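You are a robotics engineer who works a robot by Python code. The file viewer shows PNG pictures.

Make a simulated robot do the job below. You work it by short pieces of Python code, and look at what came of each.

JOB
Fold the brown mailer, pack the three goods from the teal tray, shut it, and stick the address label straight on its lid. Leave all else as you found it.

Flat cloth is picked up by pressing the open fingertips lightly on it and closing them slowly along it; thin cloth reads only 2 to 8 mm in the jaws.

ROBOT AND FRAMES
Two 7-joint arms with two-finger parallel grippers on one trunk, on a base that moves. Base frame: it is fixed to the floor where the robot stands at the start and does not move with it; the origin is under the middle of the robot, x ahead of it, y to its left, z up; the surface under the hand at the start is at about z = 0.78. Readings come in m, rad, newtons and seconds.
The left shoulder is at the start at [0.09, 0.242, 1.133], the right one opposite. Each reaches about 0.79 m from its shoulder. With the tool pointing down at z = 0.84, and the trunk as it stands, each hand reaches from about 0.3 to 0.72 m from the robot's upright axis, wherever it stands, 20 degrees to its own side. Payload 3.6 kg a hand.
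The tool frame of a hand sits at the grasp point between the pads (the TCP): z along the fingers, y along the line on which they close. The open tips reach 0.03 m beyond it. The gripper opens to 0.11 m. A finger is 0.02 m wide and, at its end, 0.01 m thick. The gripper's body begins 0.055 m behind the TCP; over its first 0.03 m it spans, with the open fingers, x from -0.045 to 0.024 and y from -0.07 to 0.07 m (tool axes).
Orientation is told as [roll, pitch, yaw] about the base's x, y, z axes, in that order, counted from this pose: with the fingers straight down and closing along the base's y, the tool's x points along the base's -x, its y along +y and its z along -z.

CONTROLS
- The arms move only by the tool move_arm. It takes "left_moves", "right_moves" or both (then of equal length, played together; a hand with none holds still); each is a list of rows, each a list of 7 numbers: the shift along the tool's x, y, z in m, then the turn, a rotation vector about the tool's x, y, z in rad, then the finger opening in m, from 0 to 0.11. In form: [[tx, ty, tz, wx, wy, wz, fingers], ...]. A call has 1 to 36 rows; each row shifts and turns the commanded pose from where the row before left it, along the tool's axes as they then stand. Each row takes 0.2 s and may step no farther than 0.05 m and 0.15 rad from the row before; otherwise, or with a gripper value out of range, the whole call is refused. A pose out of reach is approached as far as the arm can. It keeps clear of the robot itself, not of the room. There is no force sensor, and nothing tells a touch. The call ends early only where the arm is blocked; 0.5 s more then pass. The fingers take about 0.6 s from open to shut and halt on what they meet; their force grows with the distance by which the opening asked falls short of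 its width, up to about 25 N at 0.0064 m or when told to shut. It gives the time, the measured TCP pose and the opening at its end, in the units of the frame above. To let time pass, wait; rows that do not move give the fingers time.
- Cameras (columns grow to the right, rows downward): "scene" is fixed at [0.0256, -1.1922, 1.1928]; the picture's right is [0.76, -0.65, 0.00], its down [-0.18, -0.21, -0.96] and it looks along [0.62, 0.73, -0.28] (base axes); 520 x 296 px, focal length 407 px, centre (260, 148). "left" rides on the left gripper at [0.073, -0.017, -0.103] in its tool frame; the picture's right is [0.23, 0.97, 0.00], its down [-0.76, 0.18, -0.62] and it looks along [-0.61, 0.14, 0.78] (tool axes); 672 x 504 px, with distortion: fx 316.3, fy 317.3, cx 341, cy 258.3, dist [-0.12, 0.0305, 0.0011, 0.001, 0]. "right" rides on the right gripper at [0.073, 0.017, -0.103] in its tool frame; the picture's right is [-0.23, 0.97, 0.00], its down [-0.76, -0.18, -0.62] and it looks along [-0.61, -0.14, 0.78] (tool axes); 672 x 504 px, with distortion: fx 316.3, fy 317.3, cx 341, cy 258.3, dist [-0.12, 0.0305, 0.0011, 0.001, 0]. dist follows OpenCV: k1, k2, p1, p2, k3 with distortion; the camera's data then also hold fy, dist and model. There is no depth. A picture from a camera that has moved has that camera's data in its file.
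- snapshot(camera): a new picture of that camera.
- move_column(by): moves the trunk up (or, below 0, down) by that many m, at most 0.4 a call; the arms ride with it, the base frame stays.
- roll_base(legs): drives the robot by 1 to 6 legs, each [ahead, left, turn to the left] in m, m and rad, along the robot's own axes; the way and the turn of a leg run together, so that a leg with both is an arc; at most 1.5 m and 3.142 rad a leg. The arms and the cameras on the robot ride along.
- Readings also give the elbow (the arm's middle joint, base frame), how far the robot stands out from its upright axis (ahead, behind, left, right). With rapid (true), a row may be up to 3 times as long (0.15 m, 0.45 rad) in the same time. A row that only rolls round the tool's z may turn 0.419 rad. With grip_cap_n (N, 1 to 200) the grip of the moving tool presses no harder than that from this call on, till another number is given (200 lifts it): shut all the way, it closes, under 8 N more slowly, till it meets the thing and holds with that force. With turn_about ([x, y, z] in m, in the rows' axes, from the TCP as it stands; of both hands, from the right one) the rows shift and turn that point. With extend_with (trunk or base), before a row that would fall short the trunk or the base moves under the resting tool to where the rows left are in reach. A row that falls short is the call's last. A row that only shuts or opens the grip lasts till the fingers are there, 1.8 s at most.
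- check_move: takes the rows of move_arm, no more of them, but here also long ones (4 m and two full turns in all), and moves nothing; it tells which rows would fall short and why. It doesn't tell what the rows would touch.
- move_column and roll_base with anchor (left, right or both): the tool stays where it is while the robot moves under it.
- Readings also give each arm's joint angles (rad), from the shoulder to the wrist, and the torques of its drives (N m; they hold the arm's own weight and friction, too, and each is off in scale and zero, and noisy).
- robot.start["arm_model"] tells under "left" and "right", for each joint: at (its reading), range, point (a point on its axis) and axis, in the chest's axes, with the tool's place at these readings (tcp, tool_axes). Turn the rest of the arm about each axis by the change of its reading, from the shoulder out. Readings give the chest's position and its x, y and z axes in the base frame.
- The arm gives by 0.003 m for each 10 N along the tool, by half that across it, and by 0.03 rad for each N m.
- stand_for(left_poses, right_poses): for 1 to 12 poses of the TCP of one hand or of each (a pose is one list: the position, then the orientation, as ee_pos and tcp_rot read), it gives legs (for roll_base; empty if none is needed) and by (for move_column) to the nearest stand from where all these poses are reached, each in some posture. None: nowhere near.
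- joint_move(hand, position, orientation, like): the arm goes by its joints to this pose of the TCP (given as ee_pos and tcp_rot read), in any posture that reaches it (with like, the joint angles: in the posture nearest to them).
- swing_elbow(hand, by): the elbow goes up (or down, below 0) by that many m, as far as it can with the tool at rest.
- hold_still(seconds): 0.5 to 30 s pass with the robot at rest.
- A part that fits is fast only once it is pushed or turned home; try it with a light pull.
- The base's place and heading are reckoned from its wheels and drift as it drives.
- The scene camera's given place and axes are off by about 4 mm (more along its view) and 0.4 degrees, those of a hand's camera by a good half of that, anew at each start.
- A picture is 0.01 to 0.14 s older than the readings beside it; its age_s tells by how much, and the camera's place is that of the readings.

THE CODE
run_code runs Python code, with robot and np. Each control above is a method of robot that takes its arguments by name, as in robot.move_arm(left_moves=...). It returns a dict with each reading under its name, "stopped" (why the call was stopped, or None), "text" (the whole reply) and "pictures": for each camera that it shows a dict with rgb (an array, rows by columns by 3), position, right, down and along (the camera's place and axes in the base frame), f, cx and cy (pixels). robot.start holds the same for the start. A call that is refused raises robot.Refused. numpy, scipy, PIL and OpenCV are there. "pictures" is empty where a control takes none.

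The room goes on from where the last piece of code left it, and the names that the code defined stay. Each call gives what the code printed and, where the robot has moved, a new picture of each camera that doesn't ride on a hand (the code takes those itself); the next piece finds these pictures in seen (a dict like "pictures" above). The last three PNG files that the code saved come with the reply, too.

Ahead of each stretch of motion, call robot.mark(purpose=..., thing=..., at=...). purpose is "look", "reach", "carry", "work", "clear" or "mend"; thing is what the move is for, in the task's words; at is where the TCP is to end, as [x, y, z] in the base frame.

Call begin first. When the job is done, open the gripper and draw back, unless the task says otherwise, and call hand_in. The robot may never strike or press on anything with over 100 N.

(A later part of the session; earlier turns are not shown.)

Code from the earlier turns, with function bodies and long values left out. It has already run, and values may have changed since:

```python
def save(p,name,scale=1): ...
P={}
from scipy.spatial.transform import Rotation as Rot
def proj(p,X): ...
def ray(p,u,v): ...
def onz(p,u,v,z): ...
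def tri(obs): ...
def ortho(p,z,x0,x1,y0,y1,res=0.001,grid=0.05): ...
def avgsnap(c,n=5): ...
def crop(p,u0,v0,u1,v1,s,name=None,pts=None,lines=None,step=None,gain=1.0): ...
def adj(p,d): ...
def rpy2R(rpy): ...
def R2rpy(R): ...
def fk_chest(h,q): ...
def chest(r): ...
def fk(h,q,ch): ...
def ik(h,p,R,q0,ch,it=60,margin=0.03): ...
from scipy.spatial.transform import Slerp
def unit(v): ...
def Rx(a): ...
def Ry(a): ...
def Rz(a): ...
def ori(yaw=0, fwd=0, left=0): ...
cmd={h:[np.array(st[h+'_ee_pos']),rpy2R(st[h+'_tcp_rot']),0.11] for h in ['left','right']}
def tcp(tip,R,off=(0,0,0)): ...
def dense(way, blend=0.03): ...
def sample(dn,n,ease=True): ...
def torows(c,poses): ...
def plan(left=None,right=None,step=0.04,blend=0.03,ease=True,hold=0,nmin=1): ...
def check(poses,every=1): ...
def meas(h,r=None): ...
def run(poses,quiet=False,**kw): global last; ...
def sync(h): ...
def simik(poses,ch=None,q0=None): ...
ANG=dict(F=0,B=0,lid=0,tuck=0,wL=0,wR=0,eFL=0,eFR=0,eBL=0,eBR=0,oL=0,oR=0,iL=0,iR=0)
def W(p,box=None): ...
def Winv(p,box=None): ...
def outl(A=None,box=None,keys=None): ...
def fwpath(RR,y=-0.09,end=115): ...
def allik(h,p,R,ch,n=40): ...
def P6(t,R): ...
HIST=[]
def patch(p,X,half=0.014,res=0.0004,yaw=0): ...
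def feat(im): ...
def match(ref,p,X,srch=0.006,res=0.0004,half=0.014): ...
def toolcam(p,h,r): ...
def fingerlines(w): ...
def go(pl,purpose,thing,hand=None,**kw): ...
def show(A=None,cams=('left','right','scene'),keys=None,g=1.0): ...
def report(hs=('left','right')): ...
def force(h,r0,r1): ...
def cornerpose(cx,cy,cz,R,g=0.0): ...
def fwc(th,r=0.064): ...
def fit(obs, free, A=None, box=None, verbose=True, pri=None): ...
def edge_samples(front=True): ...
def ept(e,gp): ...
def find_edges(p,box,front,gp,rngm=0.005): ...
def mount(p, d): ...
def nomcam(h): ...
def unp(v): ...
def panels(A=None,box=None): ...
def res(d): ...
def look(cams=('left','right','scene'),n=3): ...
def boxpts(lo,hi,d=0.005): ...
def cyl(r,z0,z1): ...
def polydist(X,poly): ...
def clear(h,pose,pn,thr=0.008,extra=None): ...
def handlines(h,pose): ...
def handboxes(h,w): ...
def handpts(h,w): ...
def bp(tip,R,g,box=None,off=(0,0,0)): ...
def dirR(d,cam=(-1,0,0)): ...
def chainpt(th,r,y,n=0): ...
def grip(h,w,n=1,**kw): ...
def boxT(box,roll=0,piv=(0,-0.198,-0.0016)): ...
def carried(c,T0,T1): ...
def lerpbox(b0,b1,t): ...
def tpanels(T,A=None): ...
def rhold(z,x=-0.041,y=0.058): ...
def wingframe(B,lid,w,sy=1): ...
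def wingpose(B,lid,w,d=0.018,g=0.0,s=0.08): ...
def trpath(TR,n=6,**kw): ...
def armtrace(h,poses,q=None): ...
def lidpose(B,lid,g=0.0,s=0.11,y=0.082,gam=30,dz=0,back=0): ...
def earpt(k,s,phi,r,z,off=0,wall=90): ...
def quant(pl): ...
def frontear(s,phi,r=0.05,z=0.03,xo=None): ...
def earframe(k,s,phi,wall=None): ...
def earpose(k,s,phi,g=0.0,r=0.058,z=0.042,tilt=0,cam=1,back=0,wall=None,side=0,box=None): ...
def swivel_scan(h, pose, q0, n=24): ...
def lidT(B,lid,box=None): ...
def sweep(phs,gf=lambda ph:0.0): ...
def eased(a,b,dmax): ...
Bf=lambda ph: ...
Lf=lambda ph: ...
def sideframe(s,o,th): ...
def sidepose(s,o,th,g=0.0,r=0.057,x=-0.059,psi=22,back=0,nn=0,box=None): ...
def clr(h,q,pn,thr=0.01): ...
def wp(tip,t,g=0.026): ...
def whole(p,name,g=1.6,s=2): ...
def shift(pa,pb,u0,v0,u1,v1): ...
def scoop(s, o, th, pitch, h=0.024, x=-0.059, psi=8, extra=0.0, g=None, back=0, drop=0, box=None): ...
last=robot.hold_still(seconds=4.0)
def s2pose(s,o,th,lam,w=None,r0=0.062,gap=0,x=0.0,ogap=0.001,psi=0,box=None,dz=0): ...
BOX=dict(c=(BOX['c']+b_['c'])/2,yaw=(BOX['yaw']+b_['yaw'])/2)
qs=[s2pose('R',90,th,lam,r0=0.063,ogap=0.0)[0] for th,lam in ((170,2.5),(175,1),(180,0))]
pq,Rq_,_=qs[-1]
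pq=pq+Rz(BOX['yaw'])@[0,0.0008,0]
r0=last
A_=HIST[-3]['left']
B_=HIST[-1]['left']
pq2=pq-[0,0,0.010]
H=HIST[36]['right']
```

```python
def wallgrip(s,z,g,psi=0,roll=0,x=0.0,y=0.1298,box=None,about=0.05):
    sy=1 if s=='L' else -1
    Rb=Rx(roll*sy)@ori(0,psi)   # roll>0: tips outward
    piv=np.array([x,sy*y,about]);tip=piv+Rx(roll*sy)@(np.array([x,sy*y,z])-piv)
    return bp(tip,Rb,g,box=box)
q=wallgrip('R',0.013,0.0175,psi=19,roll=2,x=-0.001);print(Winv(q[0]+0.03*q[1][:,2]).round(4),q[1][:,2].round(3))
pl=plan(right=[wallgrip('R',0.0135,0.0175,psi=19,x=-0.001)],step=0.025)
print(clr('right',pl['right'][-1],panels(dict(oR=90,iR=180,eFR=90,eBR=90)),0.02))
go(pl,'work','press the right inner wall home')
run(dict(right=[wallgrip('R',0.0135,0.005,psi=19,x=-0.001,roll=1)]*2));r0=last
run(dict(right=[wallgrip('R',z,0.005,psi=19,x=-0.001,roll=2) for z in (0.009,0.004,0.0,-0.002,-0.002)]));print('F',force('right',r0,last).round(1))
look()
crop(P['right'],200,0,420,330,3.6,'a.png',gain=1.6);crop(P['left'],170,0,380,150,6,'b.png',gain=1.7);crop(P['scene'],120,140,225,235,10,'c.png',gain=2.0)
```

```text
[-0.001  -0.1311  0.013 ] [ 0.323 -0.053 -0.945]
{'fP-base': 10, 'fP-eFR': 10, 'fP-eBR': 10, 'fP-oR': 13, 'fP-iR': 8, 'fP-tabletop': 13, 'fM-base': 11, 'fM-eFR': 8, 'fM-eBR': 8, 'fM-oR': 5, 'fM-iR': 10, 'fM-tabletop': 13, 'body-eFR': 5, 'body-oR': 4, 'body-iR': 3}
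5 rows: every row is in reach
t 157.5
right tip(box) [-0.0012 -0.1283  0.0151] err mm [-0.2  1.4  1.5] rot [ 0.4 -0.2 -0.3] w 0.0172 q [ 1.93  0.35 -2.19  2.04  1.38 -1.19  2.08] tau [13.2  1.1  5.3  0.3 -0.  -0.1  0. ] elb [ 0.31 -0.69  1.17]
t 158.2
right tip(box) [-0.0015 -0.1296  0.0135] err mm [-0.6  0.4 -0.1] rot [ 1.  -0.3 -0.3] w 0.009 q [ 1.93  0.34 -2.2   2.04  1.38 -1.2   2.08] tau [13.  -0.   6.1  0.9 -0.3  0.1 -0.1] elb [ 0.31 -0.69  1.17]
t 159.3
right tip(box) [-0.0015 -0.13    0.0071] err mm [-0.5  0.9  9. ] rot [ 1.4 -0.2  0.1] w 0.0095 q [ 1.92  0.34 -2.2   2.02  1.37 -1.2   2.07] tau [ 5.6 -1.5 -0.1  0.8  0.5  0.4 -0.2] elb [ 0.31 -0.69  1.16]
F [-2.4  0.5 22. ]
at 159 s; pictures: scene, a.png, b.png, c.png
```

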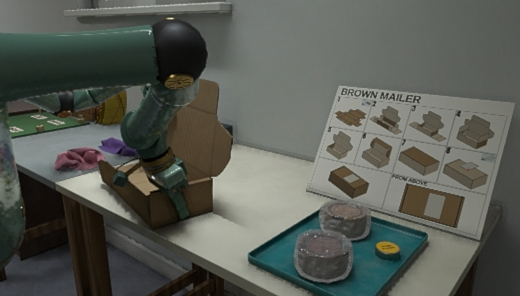

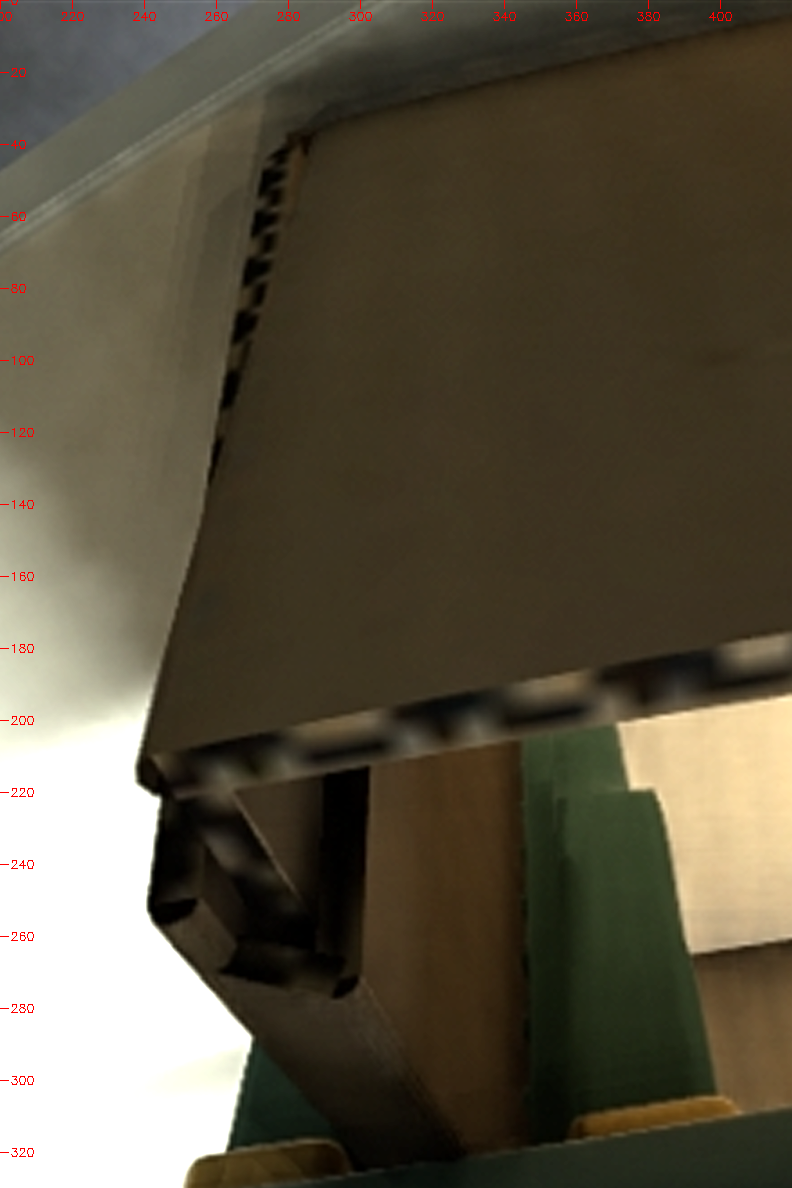

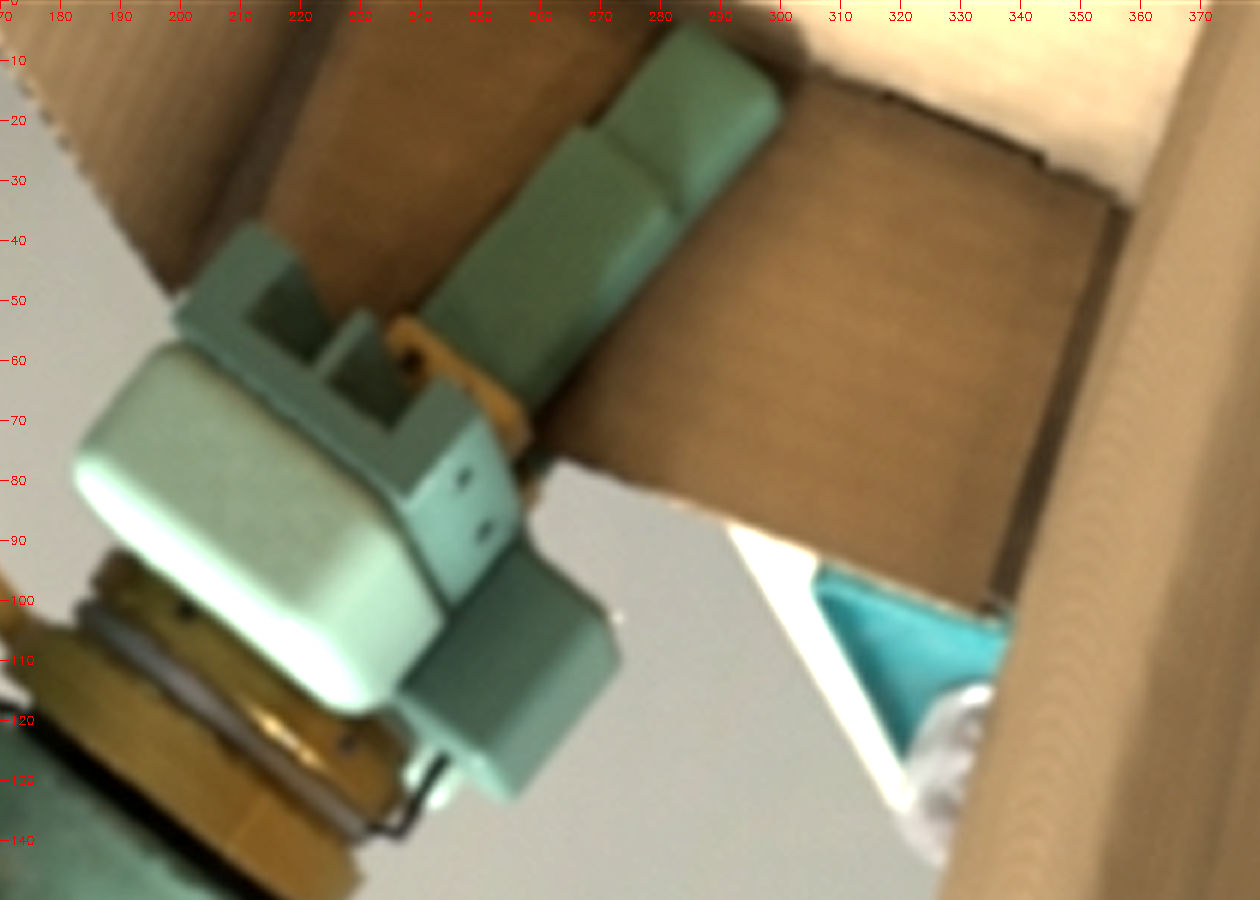

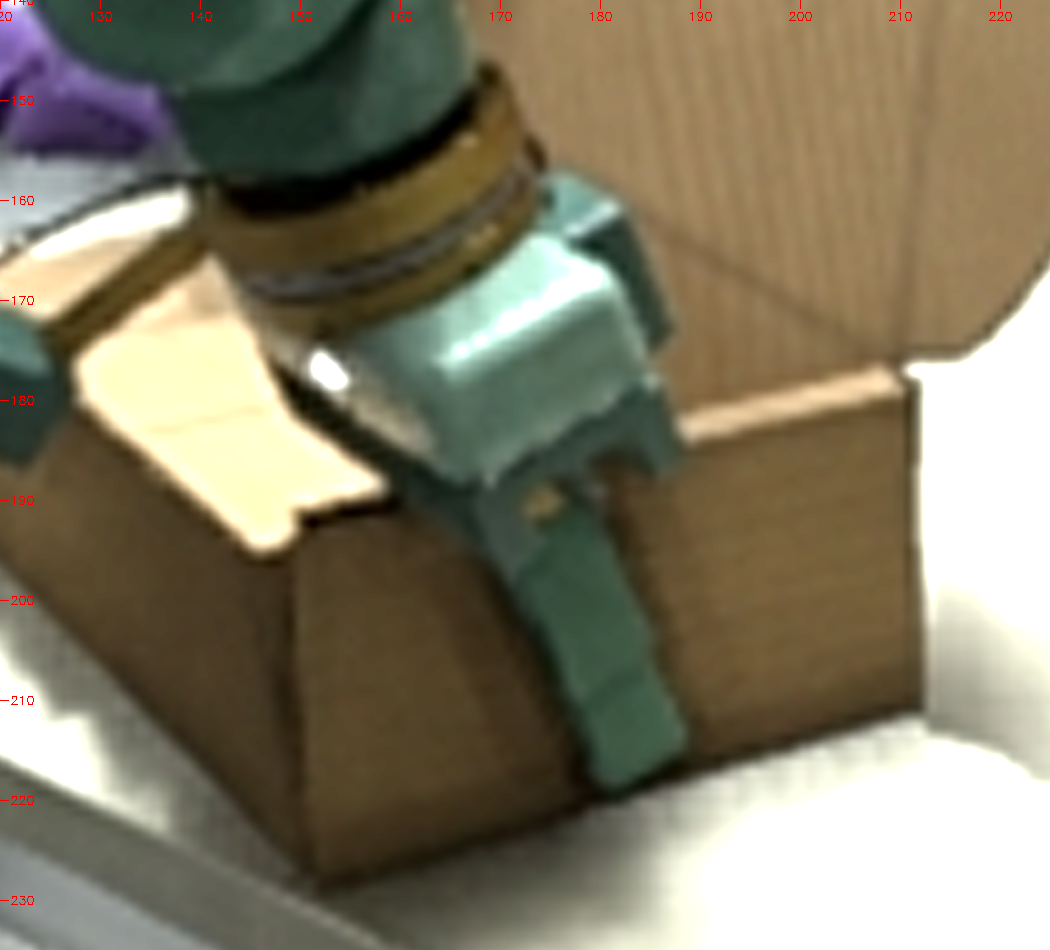

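```python
Rp=P['right']
crop(Rp,225,195,355,330,8,'a.png',gain=3.2)
def onx(p,u,v,x,box=None):
    o=Winv(p['position'],box);d=ray(p,u,v)@Rz((box or BOX)['yaw']);return o+d*(x-o[0])/d[0]
print(Winv(Rp['position']))
```

```text
[-0.11544808 -0.11014098  0.1068149 ]
at 159 s; pictures: a.png
```

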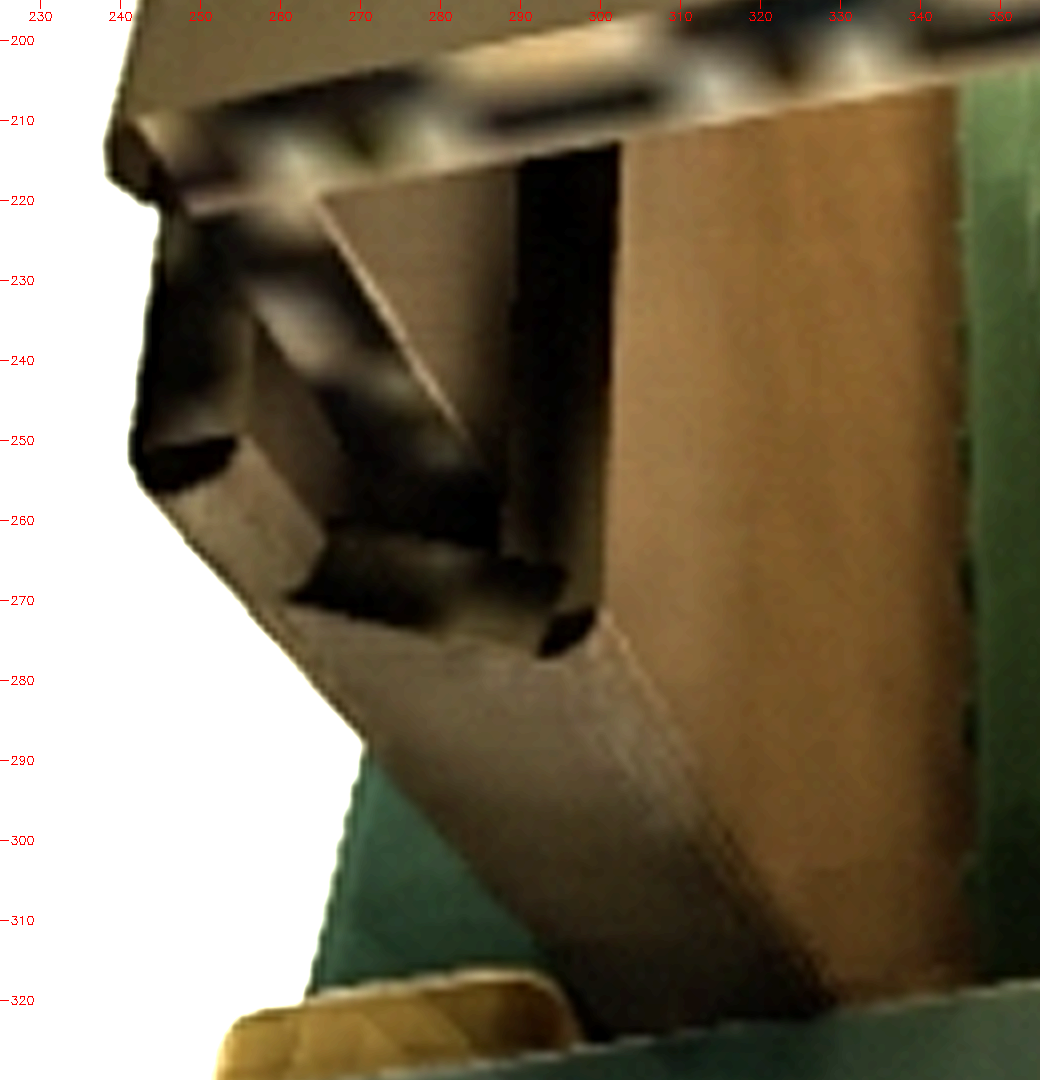

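```python
for nm,(u,v) in dict(sp_lo_out=(266,259.5),sp_lo_in=(295,266),sp_hi_out=(261,269.5),sp_hi_in=(292,277),inner_top_in=(300,270.5),inner_l=(288,240),inner_r=(301.5,240),inner_l2=(289.5,216),inner_r2=(302.5,214)).items(): print(nm,(onx(Rp,u,v,-0.0699)*1000).round(1))
for nm,(u,v) in dict(outer_top_out=(241.5,252),outer_top_in=(255,249.5),outer_cap=(246,256.5),outer_mid_out=(245,222),outer_bot=(277,42)).items(): print(nm,(onx(Rp,u,v,-0.075)*1000).round(1))
pm,Rm_=meas('right');print('palm edge',Winv(pm+Rm_@[0.024,0,-0.055]).round(4))
```

```text
sp_lo_out [ -69.9 -132.3   74.8]
sp_lo_in [ -69.9 -126.5   77.3]
sp_hi_out [ -69.9 -133.1   76.8]
sp_hi_in [ -69.9 -127.1   79.5]
inner_top_in [ -69.9 -125.6   78.4]
inner_l [ -69.9 -128.    71.3]
inner_r [ -69.9 -125.3   71.9]
inner_l2 [ -69.9 -127.9   65.4]
inner_r2 [ -69.9 -125.2   65.6]
outer_top_out [ -75.  -134.5   75.9]
outer_top_in [ -75. -132.   76.]
outer_cap [ -75.  -133.5   77.1]
outer_mid_out [ -75.  -134.6   69.3]
outer_bot [ -75.  -133.3   -7.5]
palm edge [-0.052  -0.1294  0.0795]
at 159 s; pictures: none, as the robot has not moved
```

```python
robot.mark(purpose='work',thing='press the right inner wall home',at=[float(x) for x in cmd['right'][0]])
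run(dict(right=[wallgrip('R',z,0.005,psi=19,x=-0.001,roll=1.2) for z in (-0.005,-0.008,-0.008)]));print('F',force('right',r0,last).round(1))
look(('left','right'))
crop(P['right'],225,195,355,330,8,'a.png',gain=3.2);crop(P['left'],270,0,380,110,10,'b.png',gain=1.7)
```

```text
t 160.0
right tip(box) [-0.0027 -0.1298  0.0057] err mm [-1.5  0.9 13.7] rot [ 1.   0.1 -0.4] w 0.0095 q [ 1.91  0.34 -2.2   2.02  1.37 -1.19  2.07] tau [ 1.  -3.3 -1.6  1.3  0.8  1.4 -0.3] elb [ 0.31 -0.68  1.16]
F [-4.2 -3.9 33.7]
at 161 s; pictures: scene, a.png, b.png
```

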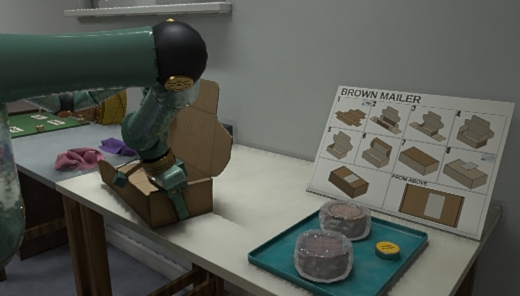

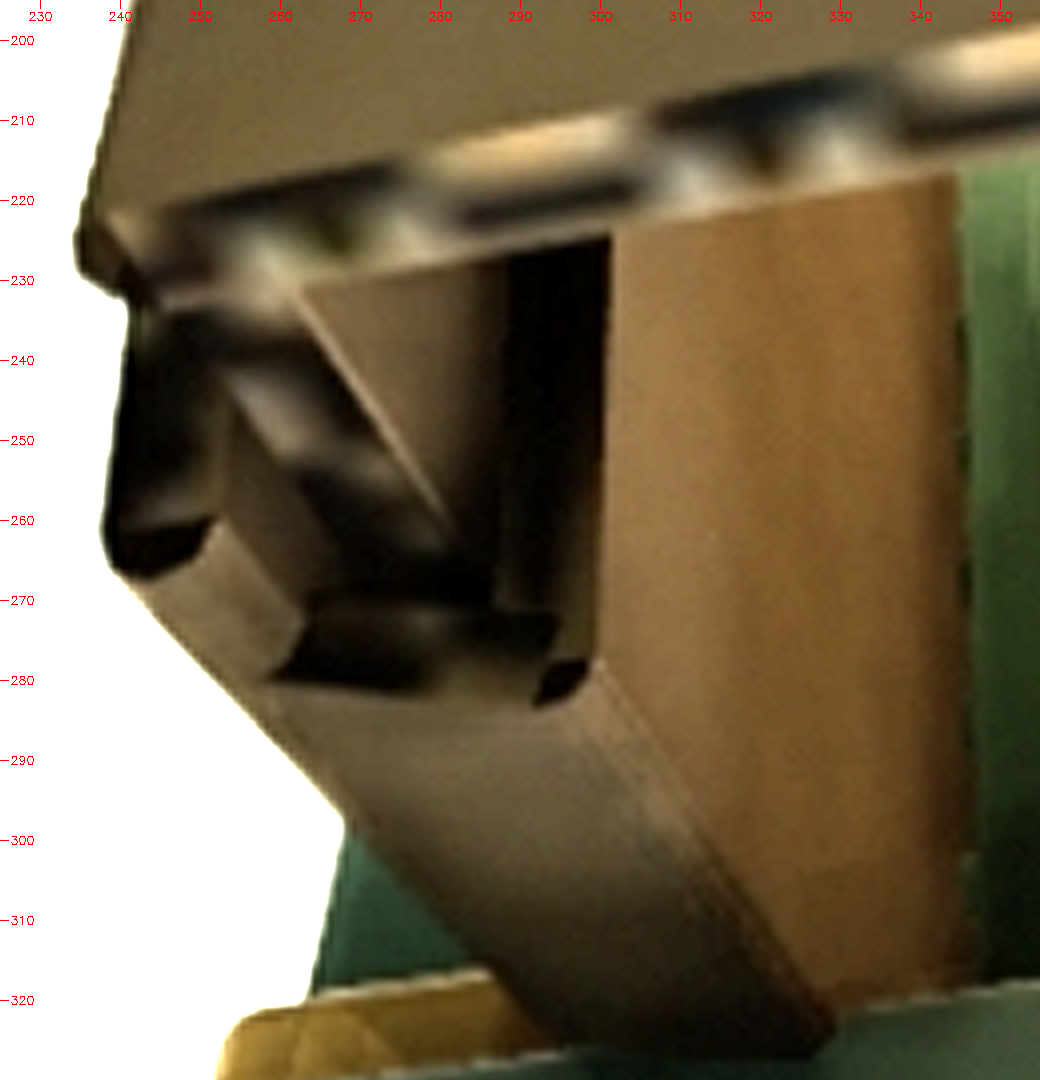

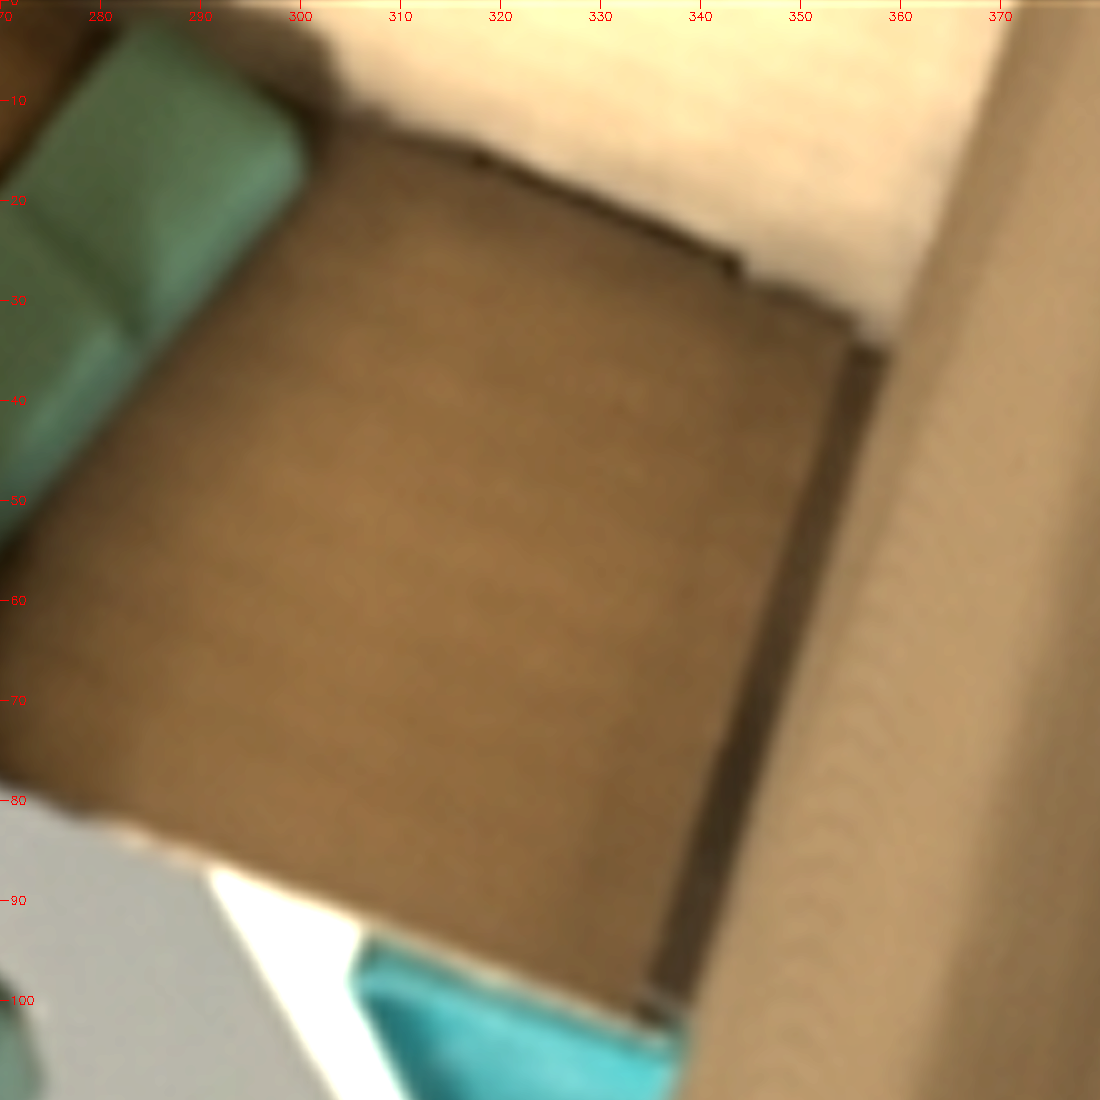

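```python
robot.mark(purpose='work',thing='check that the right tabs hold',at=[float(x) for x in cmd['right'][0]])
run(dict(right=[wallgrip('R',-0.008,0.018,psi=19,x=-0.001,roll=1.0)]*2));print('F',force('right',r0,last).round(1))
look(('left','right'))
crop(P['right'],215,195,365,330,7,'c.png',gain=3.2)
run(dict(right=[wallgrip('R',z,0.018,psi=19,x=-0.001,roll=0) for z in (0.002,0.012,0.015)]))
look(('left','right'))
crop(P['right'],205,150,365,330,6,'a.png',gain=3.2);crop(P['left'],270,0,380,110,10,'b.png',gain=1.7)
```

```text
t 161.5
right tip(box) [-0.0037 -0.1288  0.0046] err mm [-1.9  1.6 12.8] rot [1.  1.2 0.3] w 0.0182 q [ 1.9   0.34 -2.2   2.01  1.39 -1.18  2.04] tau [ 4.2 -1.7  0.1  0.6  0.1  0.9  0.1] elb [ 0.31 -0.68  1.16]
F [-5.3 -2.9 26.9]
t 162.5
right tip(box) [-0.0009 -0.1281  0.0151] err mm [0.2 1.7 0.1] rot [ 0.1 -0.  -0.1] w 0.0184 q [ 1.93  0.34 -2.19  2.04  1.39 -1.2   2.07] tau [14.   0.4  5.6  0.2 -0.4 -0.2  0.1] elb [ 0.31 -0.68  1.16]
at 163 s; pictures: scene, c.png, a.png, b.png
```

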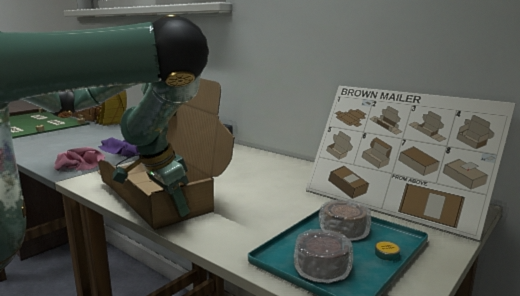

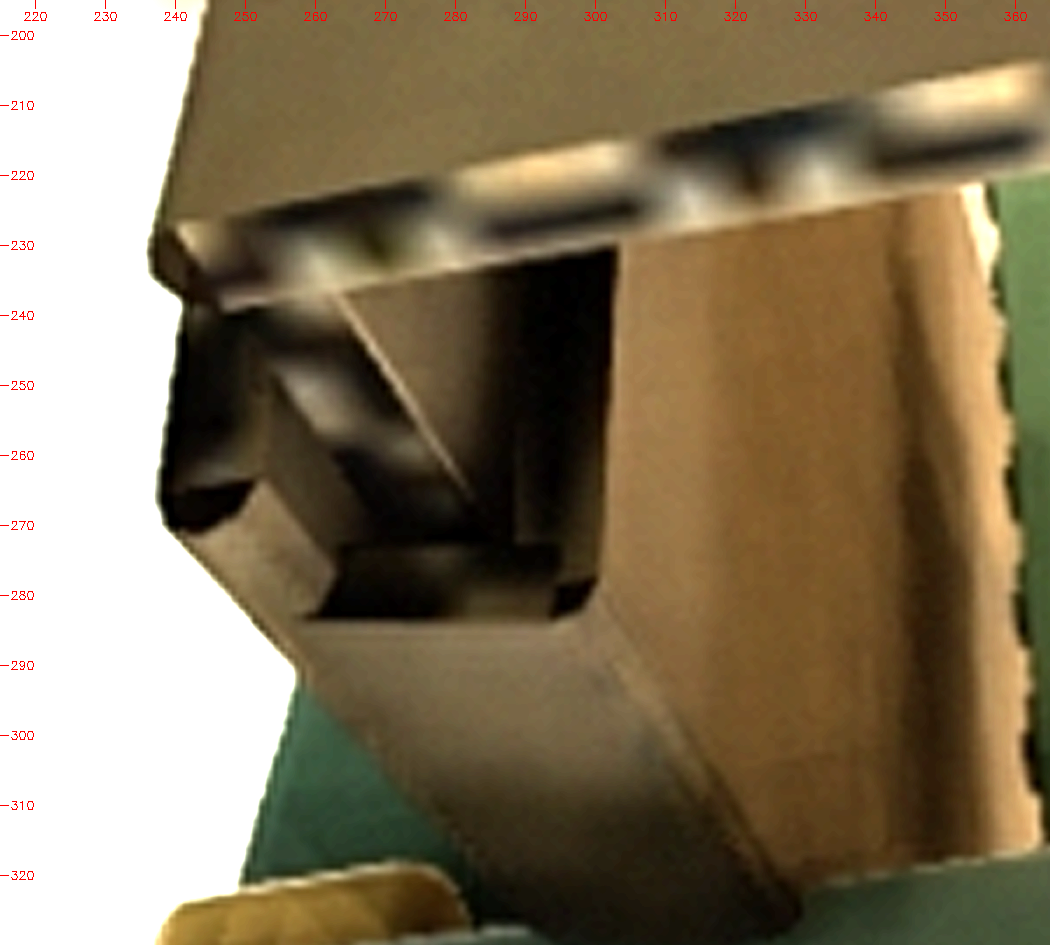

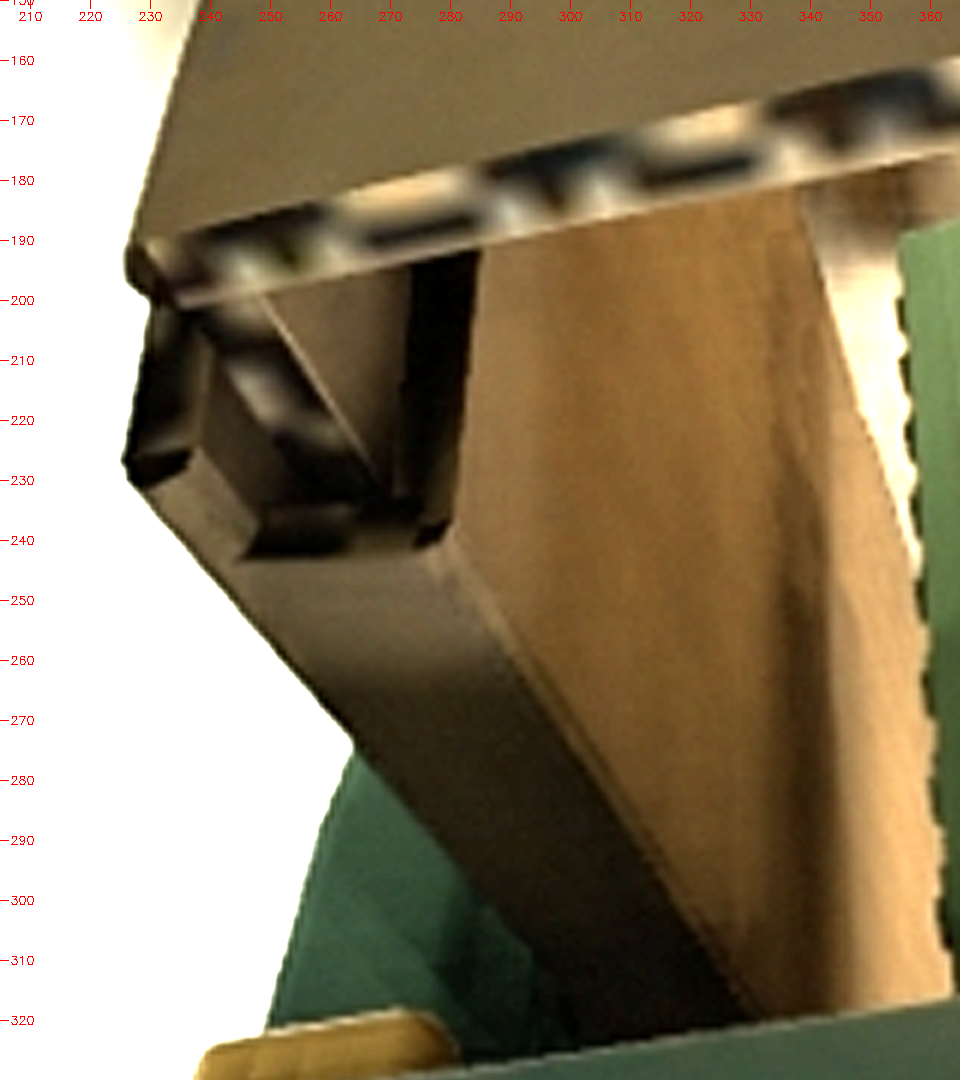

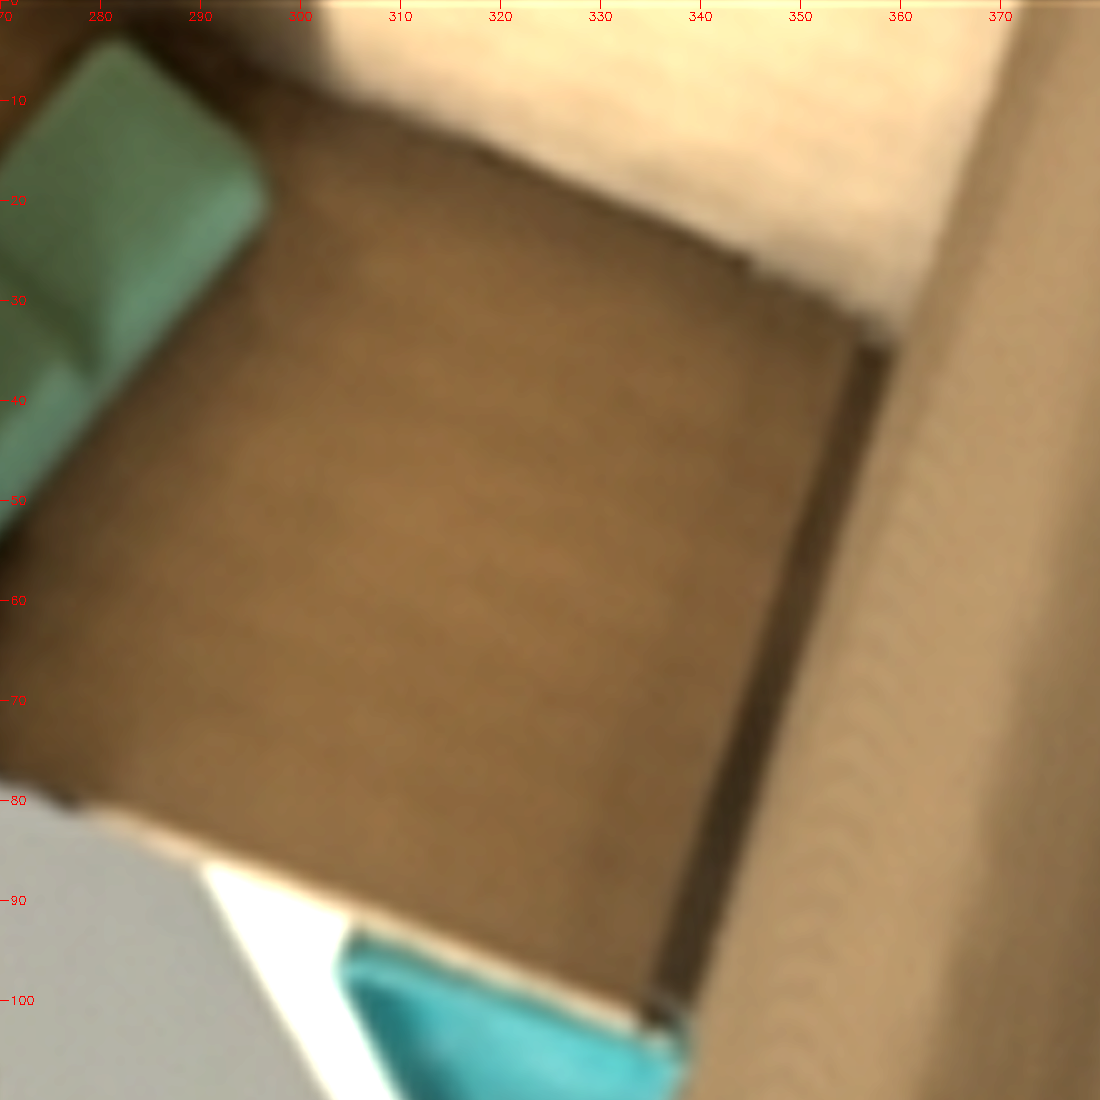

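```python
ANG.update(oR=90,iR=180,eFR=90,eBR=90)
pm,Rm_=meas('right')
Rp=P['right']
print('outer face',onx(Rp,226,226,-0.077).round(4),'inner face',onx(Rp,282,225,-0.072).round(4))
qh=wallgrip('R',0.044,0.02,psi=38,x=-0.028,y=0.1298)
pl=plan(right=[wallgrip('R',0.032,0.02,psi=24,x=-0.009),qh],step=0.03,blend=0.01)
pn=panels()
for q in pl['right']: print(clr('right',q,{k:v for k,v in pn.items() if k in ('F','base','B','lid','wR')},0.015), clr('right',q,{'oR':pn['oR']},0.02))
armtrace('right',pl['right'][-1:])
```

```text
outer face [-0.077 -0.135  0.081] inner face [-0.072  -0.1267  0.0791]
{} {'fP-oR': 13, 'fM-oR': 6, 'body-oR': 13}
{} {'fP-oR': 14, 'fM-oR': 6, 'body-oR': 16}
{} {'fP-oR': 14, 'fM-oR': 6}
{'fP-F': 13} {'fP-oR': 14, 'fM-oR': 6}
[ 1.93  0.32 -2.27  2.33  1.03 -1.57  2.64] 0.0 elb [ 0.31 -0.68  1.16] wr [ 0.27 -0.44  1.  ]
at 163 s; pictures: none, as the robot has not moved
```

```python
qh=wallgrip('R',0.044,0.02,psi=38,x=-0.028,y=0.1308)
pl=plan(right=[wallgrip('R',0.032,0.02,psi=24,x=-0.009,y=0.1305),qh],step=0.03,blend=0.01)
go(pl,'reach','right side wall of the mailer, to hold it')
grip('right',0.0)
pL_,RL_,_=cmd['left']
ANG.update(B=84.5,lid=-4)
w1=(pL_-0.02*RL_[:,2],RL_,0.04);w2=(pL_-0.078*RL_[:,2],RL_,0.04)
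w4=earpose('F','L',-3,g=0.026,back=0.06)
sl=Slerp([0,1],Rot.from_matrix([RL_,w4[1]]))
w3=wp([0.02,0.175,0.19],0.3,0.035)
pl=quant(plan(left=[w1,w2,w3,w4],step=0.04,blend=0.02))
pn=panels()
for i,q in enumerate(pl['left']): print(i,Winv(q[0]+0.03*q[1][:,2]).round(3),round(q[2],3),clr('left',q,pn,0.012))
armtrace('left',pl['left'][::3]+[earpose('F','L',ph) for ph in (0,50,100,153)])
```

```text
4 rows: every row is in reach
t 163.9
right tip(box) [-0.032  -0.1285  0.0434] err mm [-3.9  2.4 -0.6] rot [ 0.3 -0.1 -0. ] w 0.0196 q [ 1.85  0.38 -2.2   2.35  1.04 -1.65  2.6 ] tau [12.4  0.4  4.8  1.3 -0.4 -0.4  0.1] elb [ 0.3  -0.69  1.14]
t 164.5
right tip(box) [-0.0319 -0.1304  0.043 ] err mm [-3.9  0.7 -1. ] rot [ 0.  -0.1 -0.3] w 0.0091 q [ 1.85  0.38 -2.2   2.34  1.04 -1.65  2.6 ] tau [12.4 -0.6  5.7  1.6 -0.9 -0.2  0. ] elb [ 0.3  -0.69  1.14]
0 [0.099 0.099 0.203] 0.04 {}
1 [0.102 0.134 0.223] 0.04 {}
2 [0.085 0.154 0.222] 0.04 {'fP-wL': 8}
3 [0.053 0.164 0.206] 0.04 {}
4 [0.023 0.174 0.191] 0.035 {}
5 [0.003 0.177 0.175] 0.035 {}
6 [-0.015  0.179  0.16 ] 0.035 {}
7 [-0.033  0.181  0.145] 0.031 {}
8 [-0.051  0.183  0.13 ] 0.031 {}
9 [-0.069  0.186  0.116] 0.026 {}
10 [-0.083  0.188  0.105] 0.026 {}
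11 [-0.09   0.189  0.1  ] 0.026 {}
[ 0.98  0.81 -0.52  1.67  2.42 -1.64 -0.27] 0.0 elb [0.35 0.11 0.99] wr [ 0.58 -0.04  1.1 ]
[ 0.92  1.07 -0.47  1.89  2.48 -1.69 -0.2 ] 0.0002 elb [0.31 0.17 1.03] wr [0.53 0.   1.13]
[ 0.89  1.22 -0.57  2.26  2.22 -1.7   0.07] 0.0 elb [0.29 0.19 1.06] wr [ 0.44 -0.04  1.14]
[ 1.06  1.12 -0.86  2.48  2.1  -2.07  0.57] 0.0096 elb [0.32 0.17 1.05] wr [ 0.38 -0.1   1.12]
[ 0.9   1.02 -1.03  2.48  1.78 -2.17  0.62] 0.0072 elb [0.32 0.15 1.  ] wr [ 0.36 -0.13  1.04]
[ 0.92  0.9  -0.97  2.36  1.84 -2.27 -0.25] 0.0 elb [0.33 0.12 0.99] wr [ 0.39 -0.15  1.05]
[ 0.96  0.7  -0.99  2.26  1.92 -2.45 -0.97] 0.0002 elb [0.36 0.07 0.96] wr [ 0.4  -0.2   1.05]
[ 0.94  0.55 -1.04  2.28  2.01 -2.66 -1.61] 0.0 elb [0.36 0.03 0.94] wr [ 0.37 -0.24  1.05]
at 165 s; pictures: scene
```

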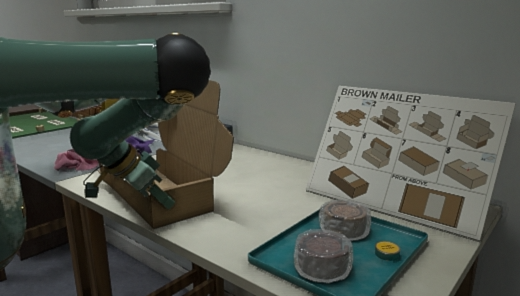

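```python
BOXa=dict(BOX);cR0=tuple(cmd['right'])
BOX=dict(c=BOXa['c']+[0.035,0.0,0],yaw=BOXa['yaw'])
w2=(pL_-0.082*RL_[:,2],RL_,0.04)
w4=earpose('F','L',-3,g=0.026,back=0.06)
sl=Slerp([0,1],Rot.from_matrix([RL_,w4[1]]))
w3=wp([-0.005,0.18,0.19],0.3,0.035)
pl=quant(plan(left=[w1,w2,w3,w4],step=0.04,blend=0.015))
pl['left']=[(pL_,RL_,0.04)]+pl['left']
n=len(pl['left']);ts=np.clip((np.arange(n)-2)/6,0,1);ts=ts*ts*(3-2*ts)
pl['right']=[carried(cR0,boxT(BOXa),boxT(lerpbox(BOXa,BOX,t))) for t in ts]
for i,q in enumerate(pl['left']): print(i,Winv(q[0]+0.03*q[1][:,2]).round(3),round(q[2],3),clr('left',q,panels(None,lerpbox(BOXa,BOX,ts[i])),0.012))
armtrace('left',pl['left'][::3]+[earpose('F','L',ph) for ph in (0,50,100,153)])
go(pl,'reach','front left ear of the mailer',hand='left')
show()
```

```text
0 [0.062 0.079 0.193] 0.04 {}
1 [0.064 0.095 0.202] 0.038 {}
2 [0.067 0.128 0.221] 0.038 {}
3 [0.061 0.153 0.228] 0.038 {}
4 [0.035 0.163 0.213] 0.038 {}
5 [0.009 0.174 0.198] 0.038 {}
6 [-0.011  0.18   0.183] 0.034 {}
7 [-0.024  0.181  0.169] 0.034 {}
8 [-0.037  0.183  0.155] 0.034 {}
9 [-0.049  0.184  0.141] 0.03 {}
10 [-0.062  0.186  0.128] 0.026 {}
11 [-0.075  0.187  0.115] 0.026 {}
12 [-0.085  0.188  0.105] 0.026 {}
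13 [-0.09   0.189  0.1  ] 0.026 {}
[ 0.96  0.78 -0.53  1.68  2.37 -1.61 -0.27] 0.0 elb [0.36 0.1  0.98] wr [ 0.58 -0.06  1.09]
[ 1.01  0.94 -0.48  1.66  2.58 -1.75 -0.26] 0.0002 elb [0.34 0.14 1.02] wr [0.58 0.01 1.13]
[ 0.88  1.18 -0.49  2.05  2.38 -1.68 -0.13] 0.0 elb [0.3  0.19 1.05] wr [ 0.49 -0.01  1.14]
[ 0.97  1.18 -0.68  2.29  2.14 -1.84  0.2 ] 0.0 elb [0.3  0.18 1.05] wr [ 0.44 -0.06  1.13]
[ 1.12  1.07 -0.97  2.47  2.05 -2.17  0.66] 0.0 elb [0.33 0.16 1.05] wr [ 0.38 -0.12  1.11]
[ 0.91  1.02 -1.    2.4   1.77 -2.13  0.52] 0.0001 elb [0.32 0.15 1.01] wr [ 0.38 -0.13  1.04]
[ 0.95  0.88 -0.94  2.24  1.83 -2.24 -0.37] 0.0 elb [0.34 0.12 0.99] wr [ 0.43 -0.15  1.05]
[ 0.99  0.69 -0.95  2.14  1.89 -2.41 -1.11] 0.0 elb [0.36 0.07 0.97] wr [ 0.44 -0.2   1.05]
[ 0.96  0.55 -0.99  2.17  1.96 -2.59 -1.78] 0.0001 elb [0.36 0.03 0.94] wr [ 0.4  -0.24  1.05]
14 rows: every row is in reach
t 168.0
left tip(box) [-0.0909  0.1871  0.1011] err mm [-0.9 -2.1  1. ] rot [ 0.2 -0.2 -0. ] w 0.0264 q [ 1.17  1.05 -1.05  2.5   2.06 -2.23  0.75] tau [12.   4.4  0.6  1.3  0.  -0.  -0.2] elb [0.34 0.15 1.05]
right tip(box) [-0.0296 -0.1306  0.0458] err mm [-1.5  0.2  1.9] rot [0.1 0.2 0. ] w 0.0091 q [ 1.82  0.41 -2.12  2.22  1.05 -1.56  2.42] tau [13.3  1.1  5.8  1.2 -0.7 -0.4  0.2] elb [ 0.3  -0.7   1.14]
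at 168 s; pictures: scene, a.png, b.png, c.png
```

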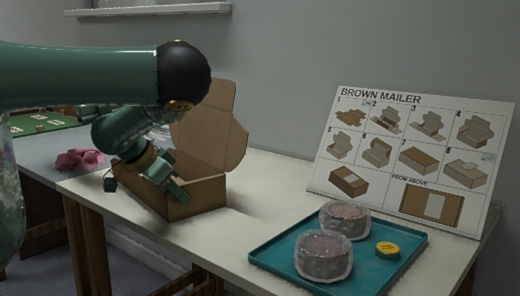

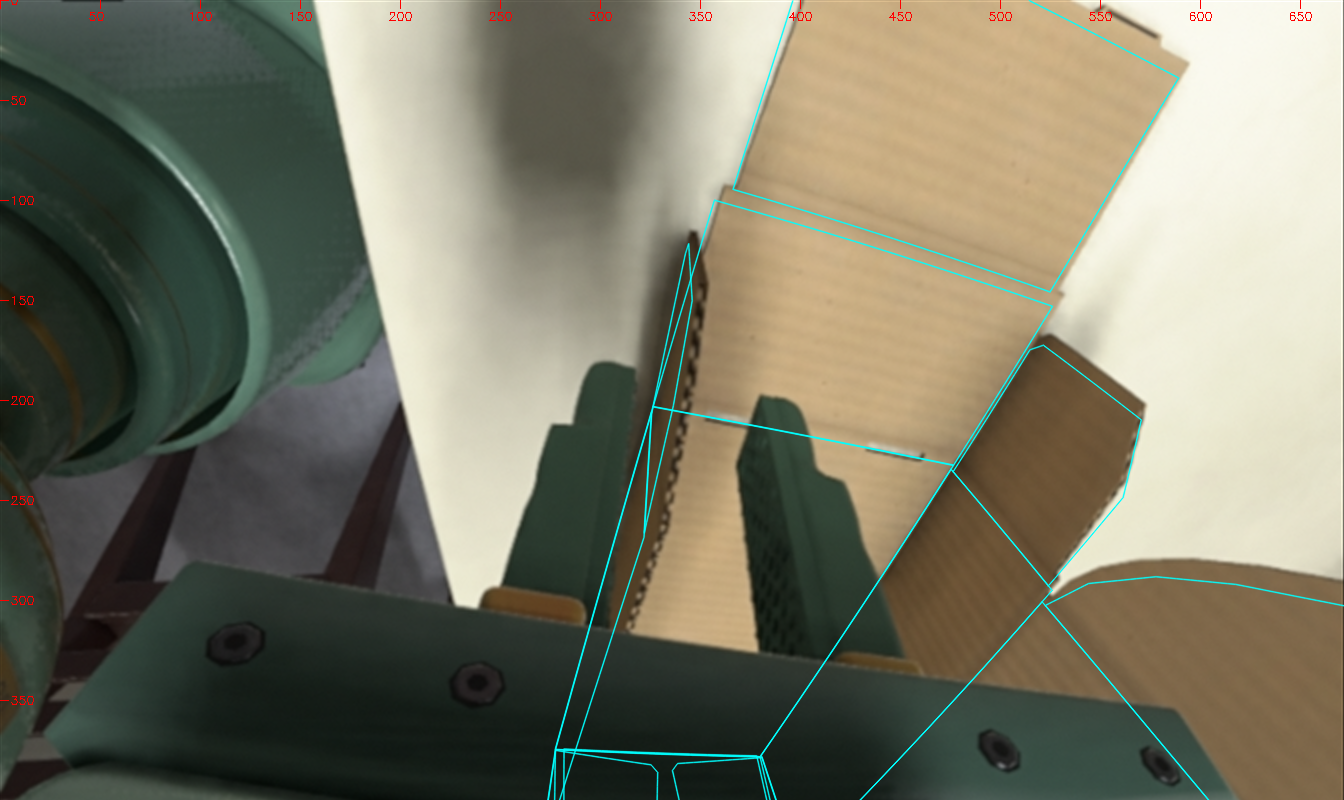

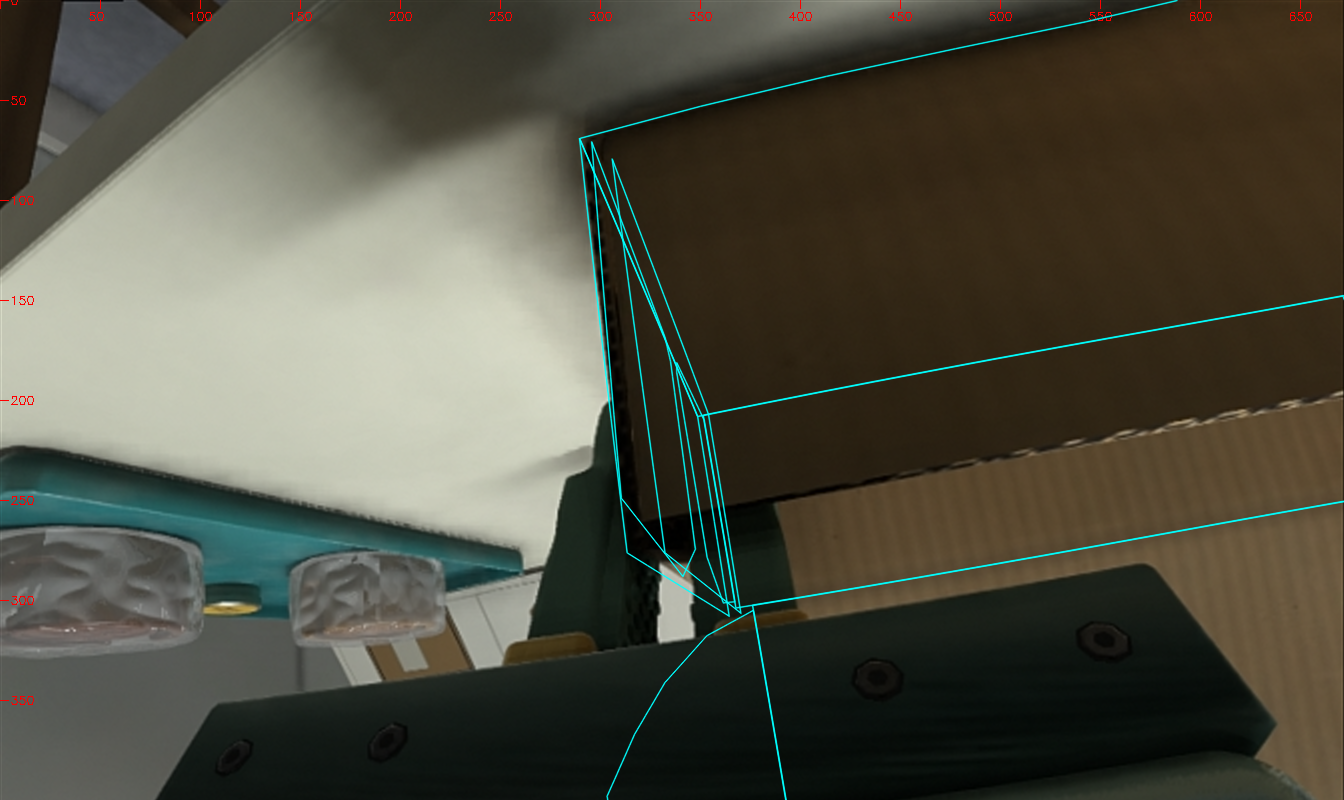

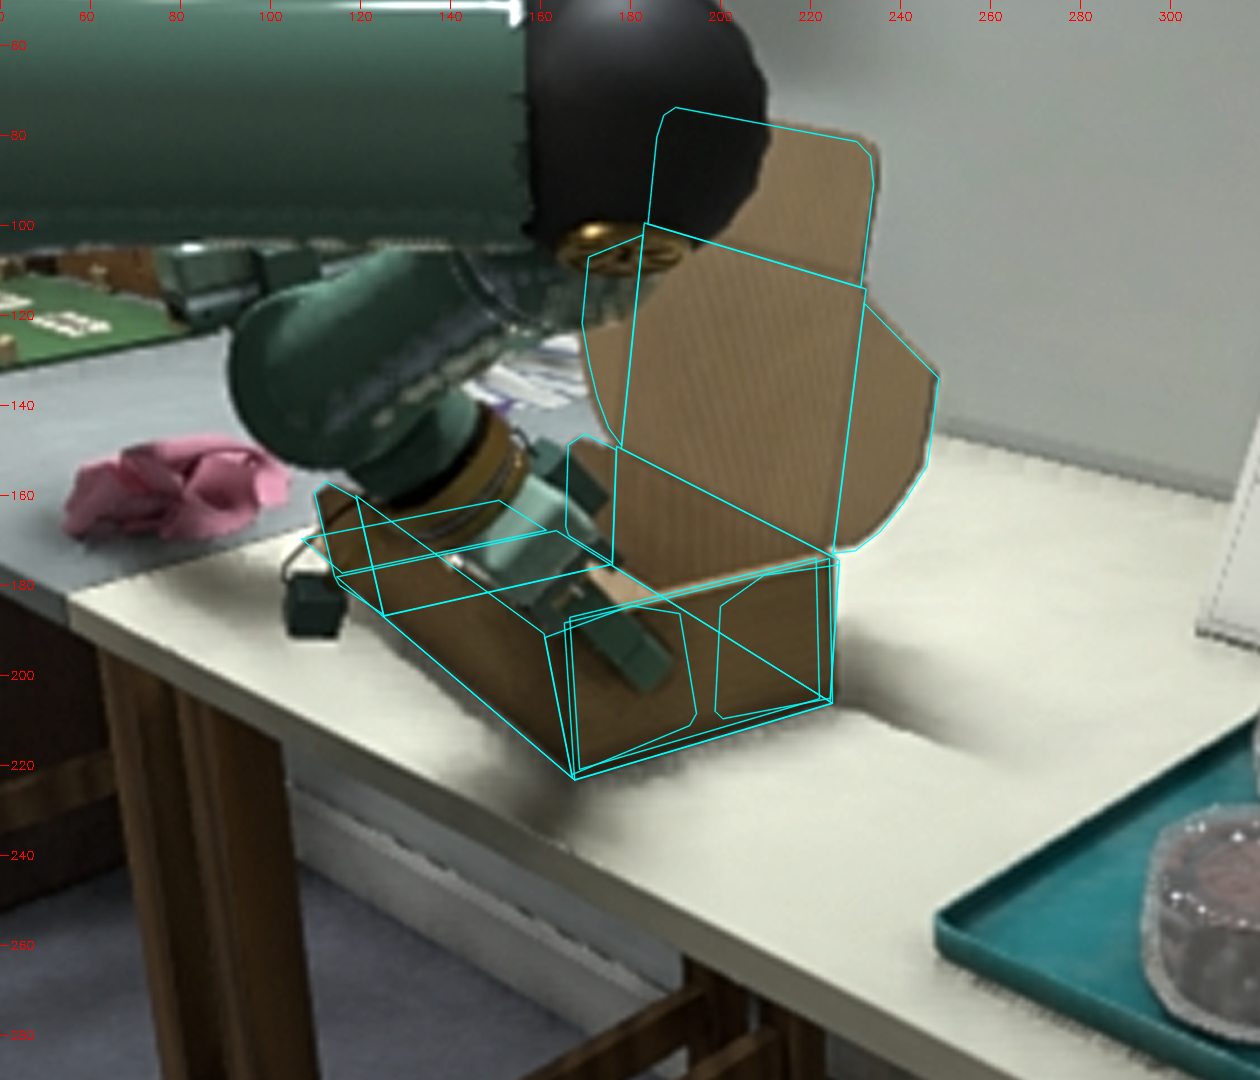

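```python
Lp=P['left']
crop(Lp,300,60,430,330,4,'a.png',gain=1.1);crop(Lp,420,0,610,320,3.5,'b.png',gain=1.0)
```

```text
at 168 s; pictures: a.png, b.png
```

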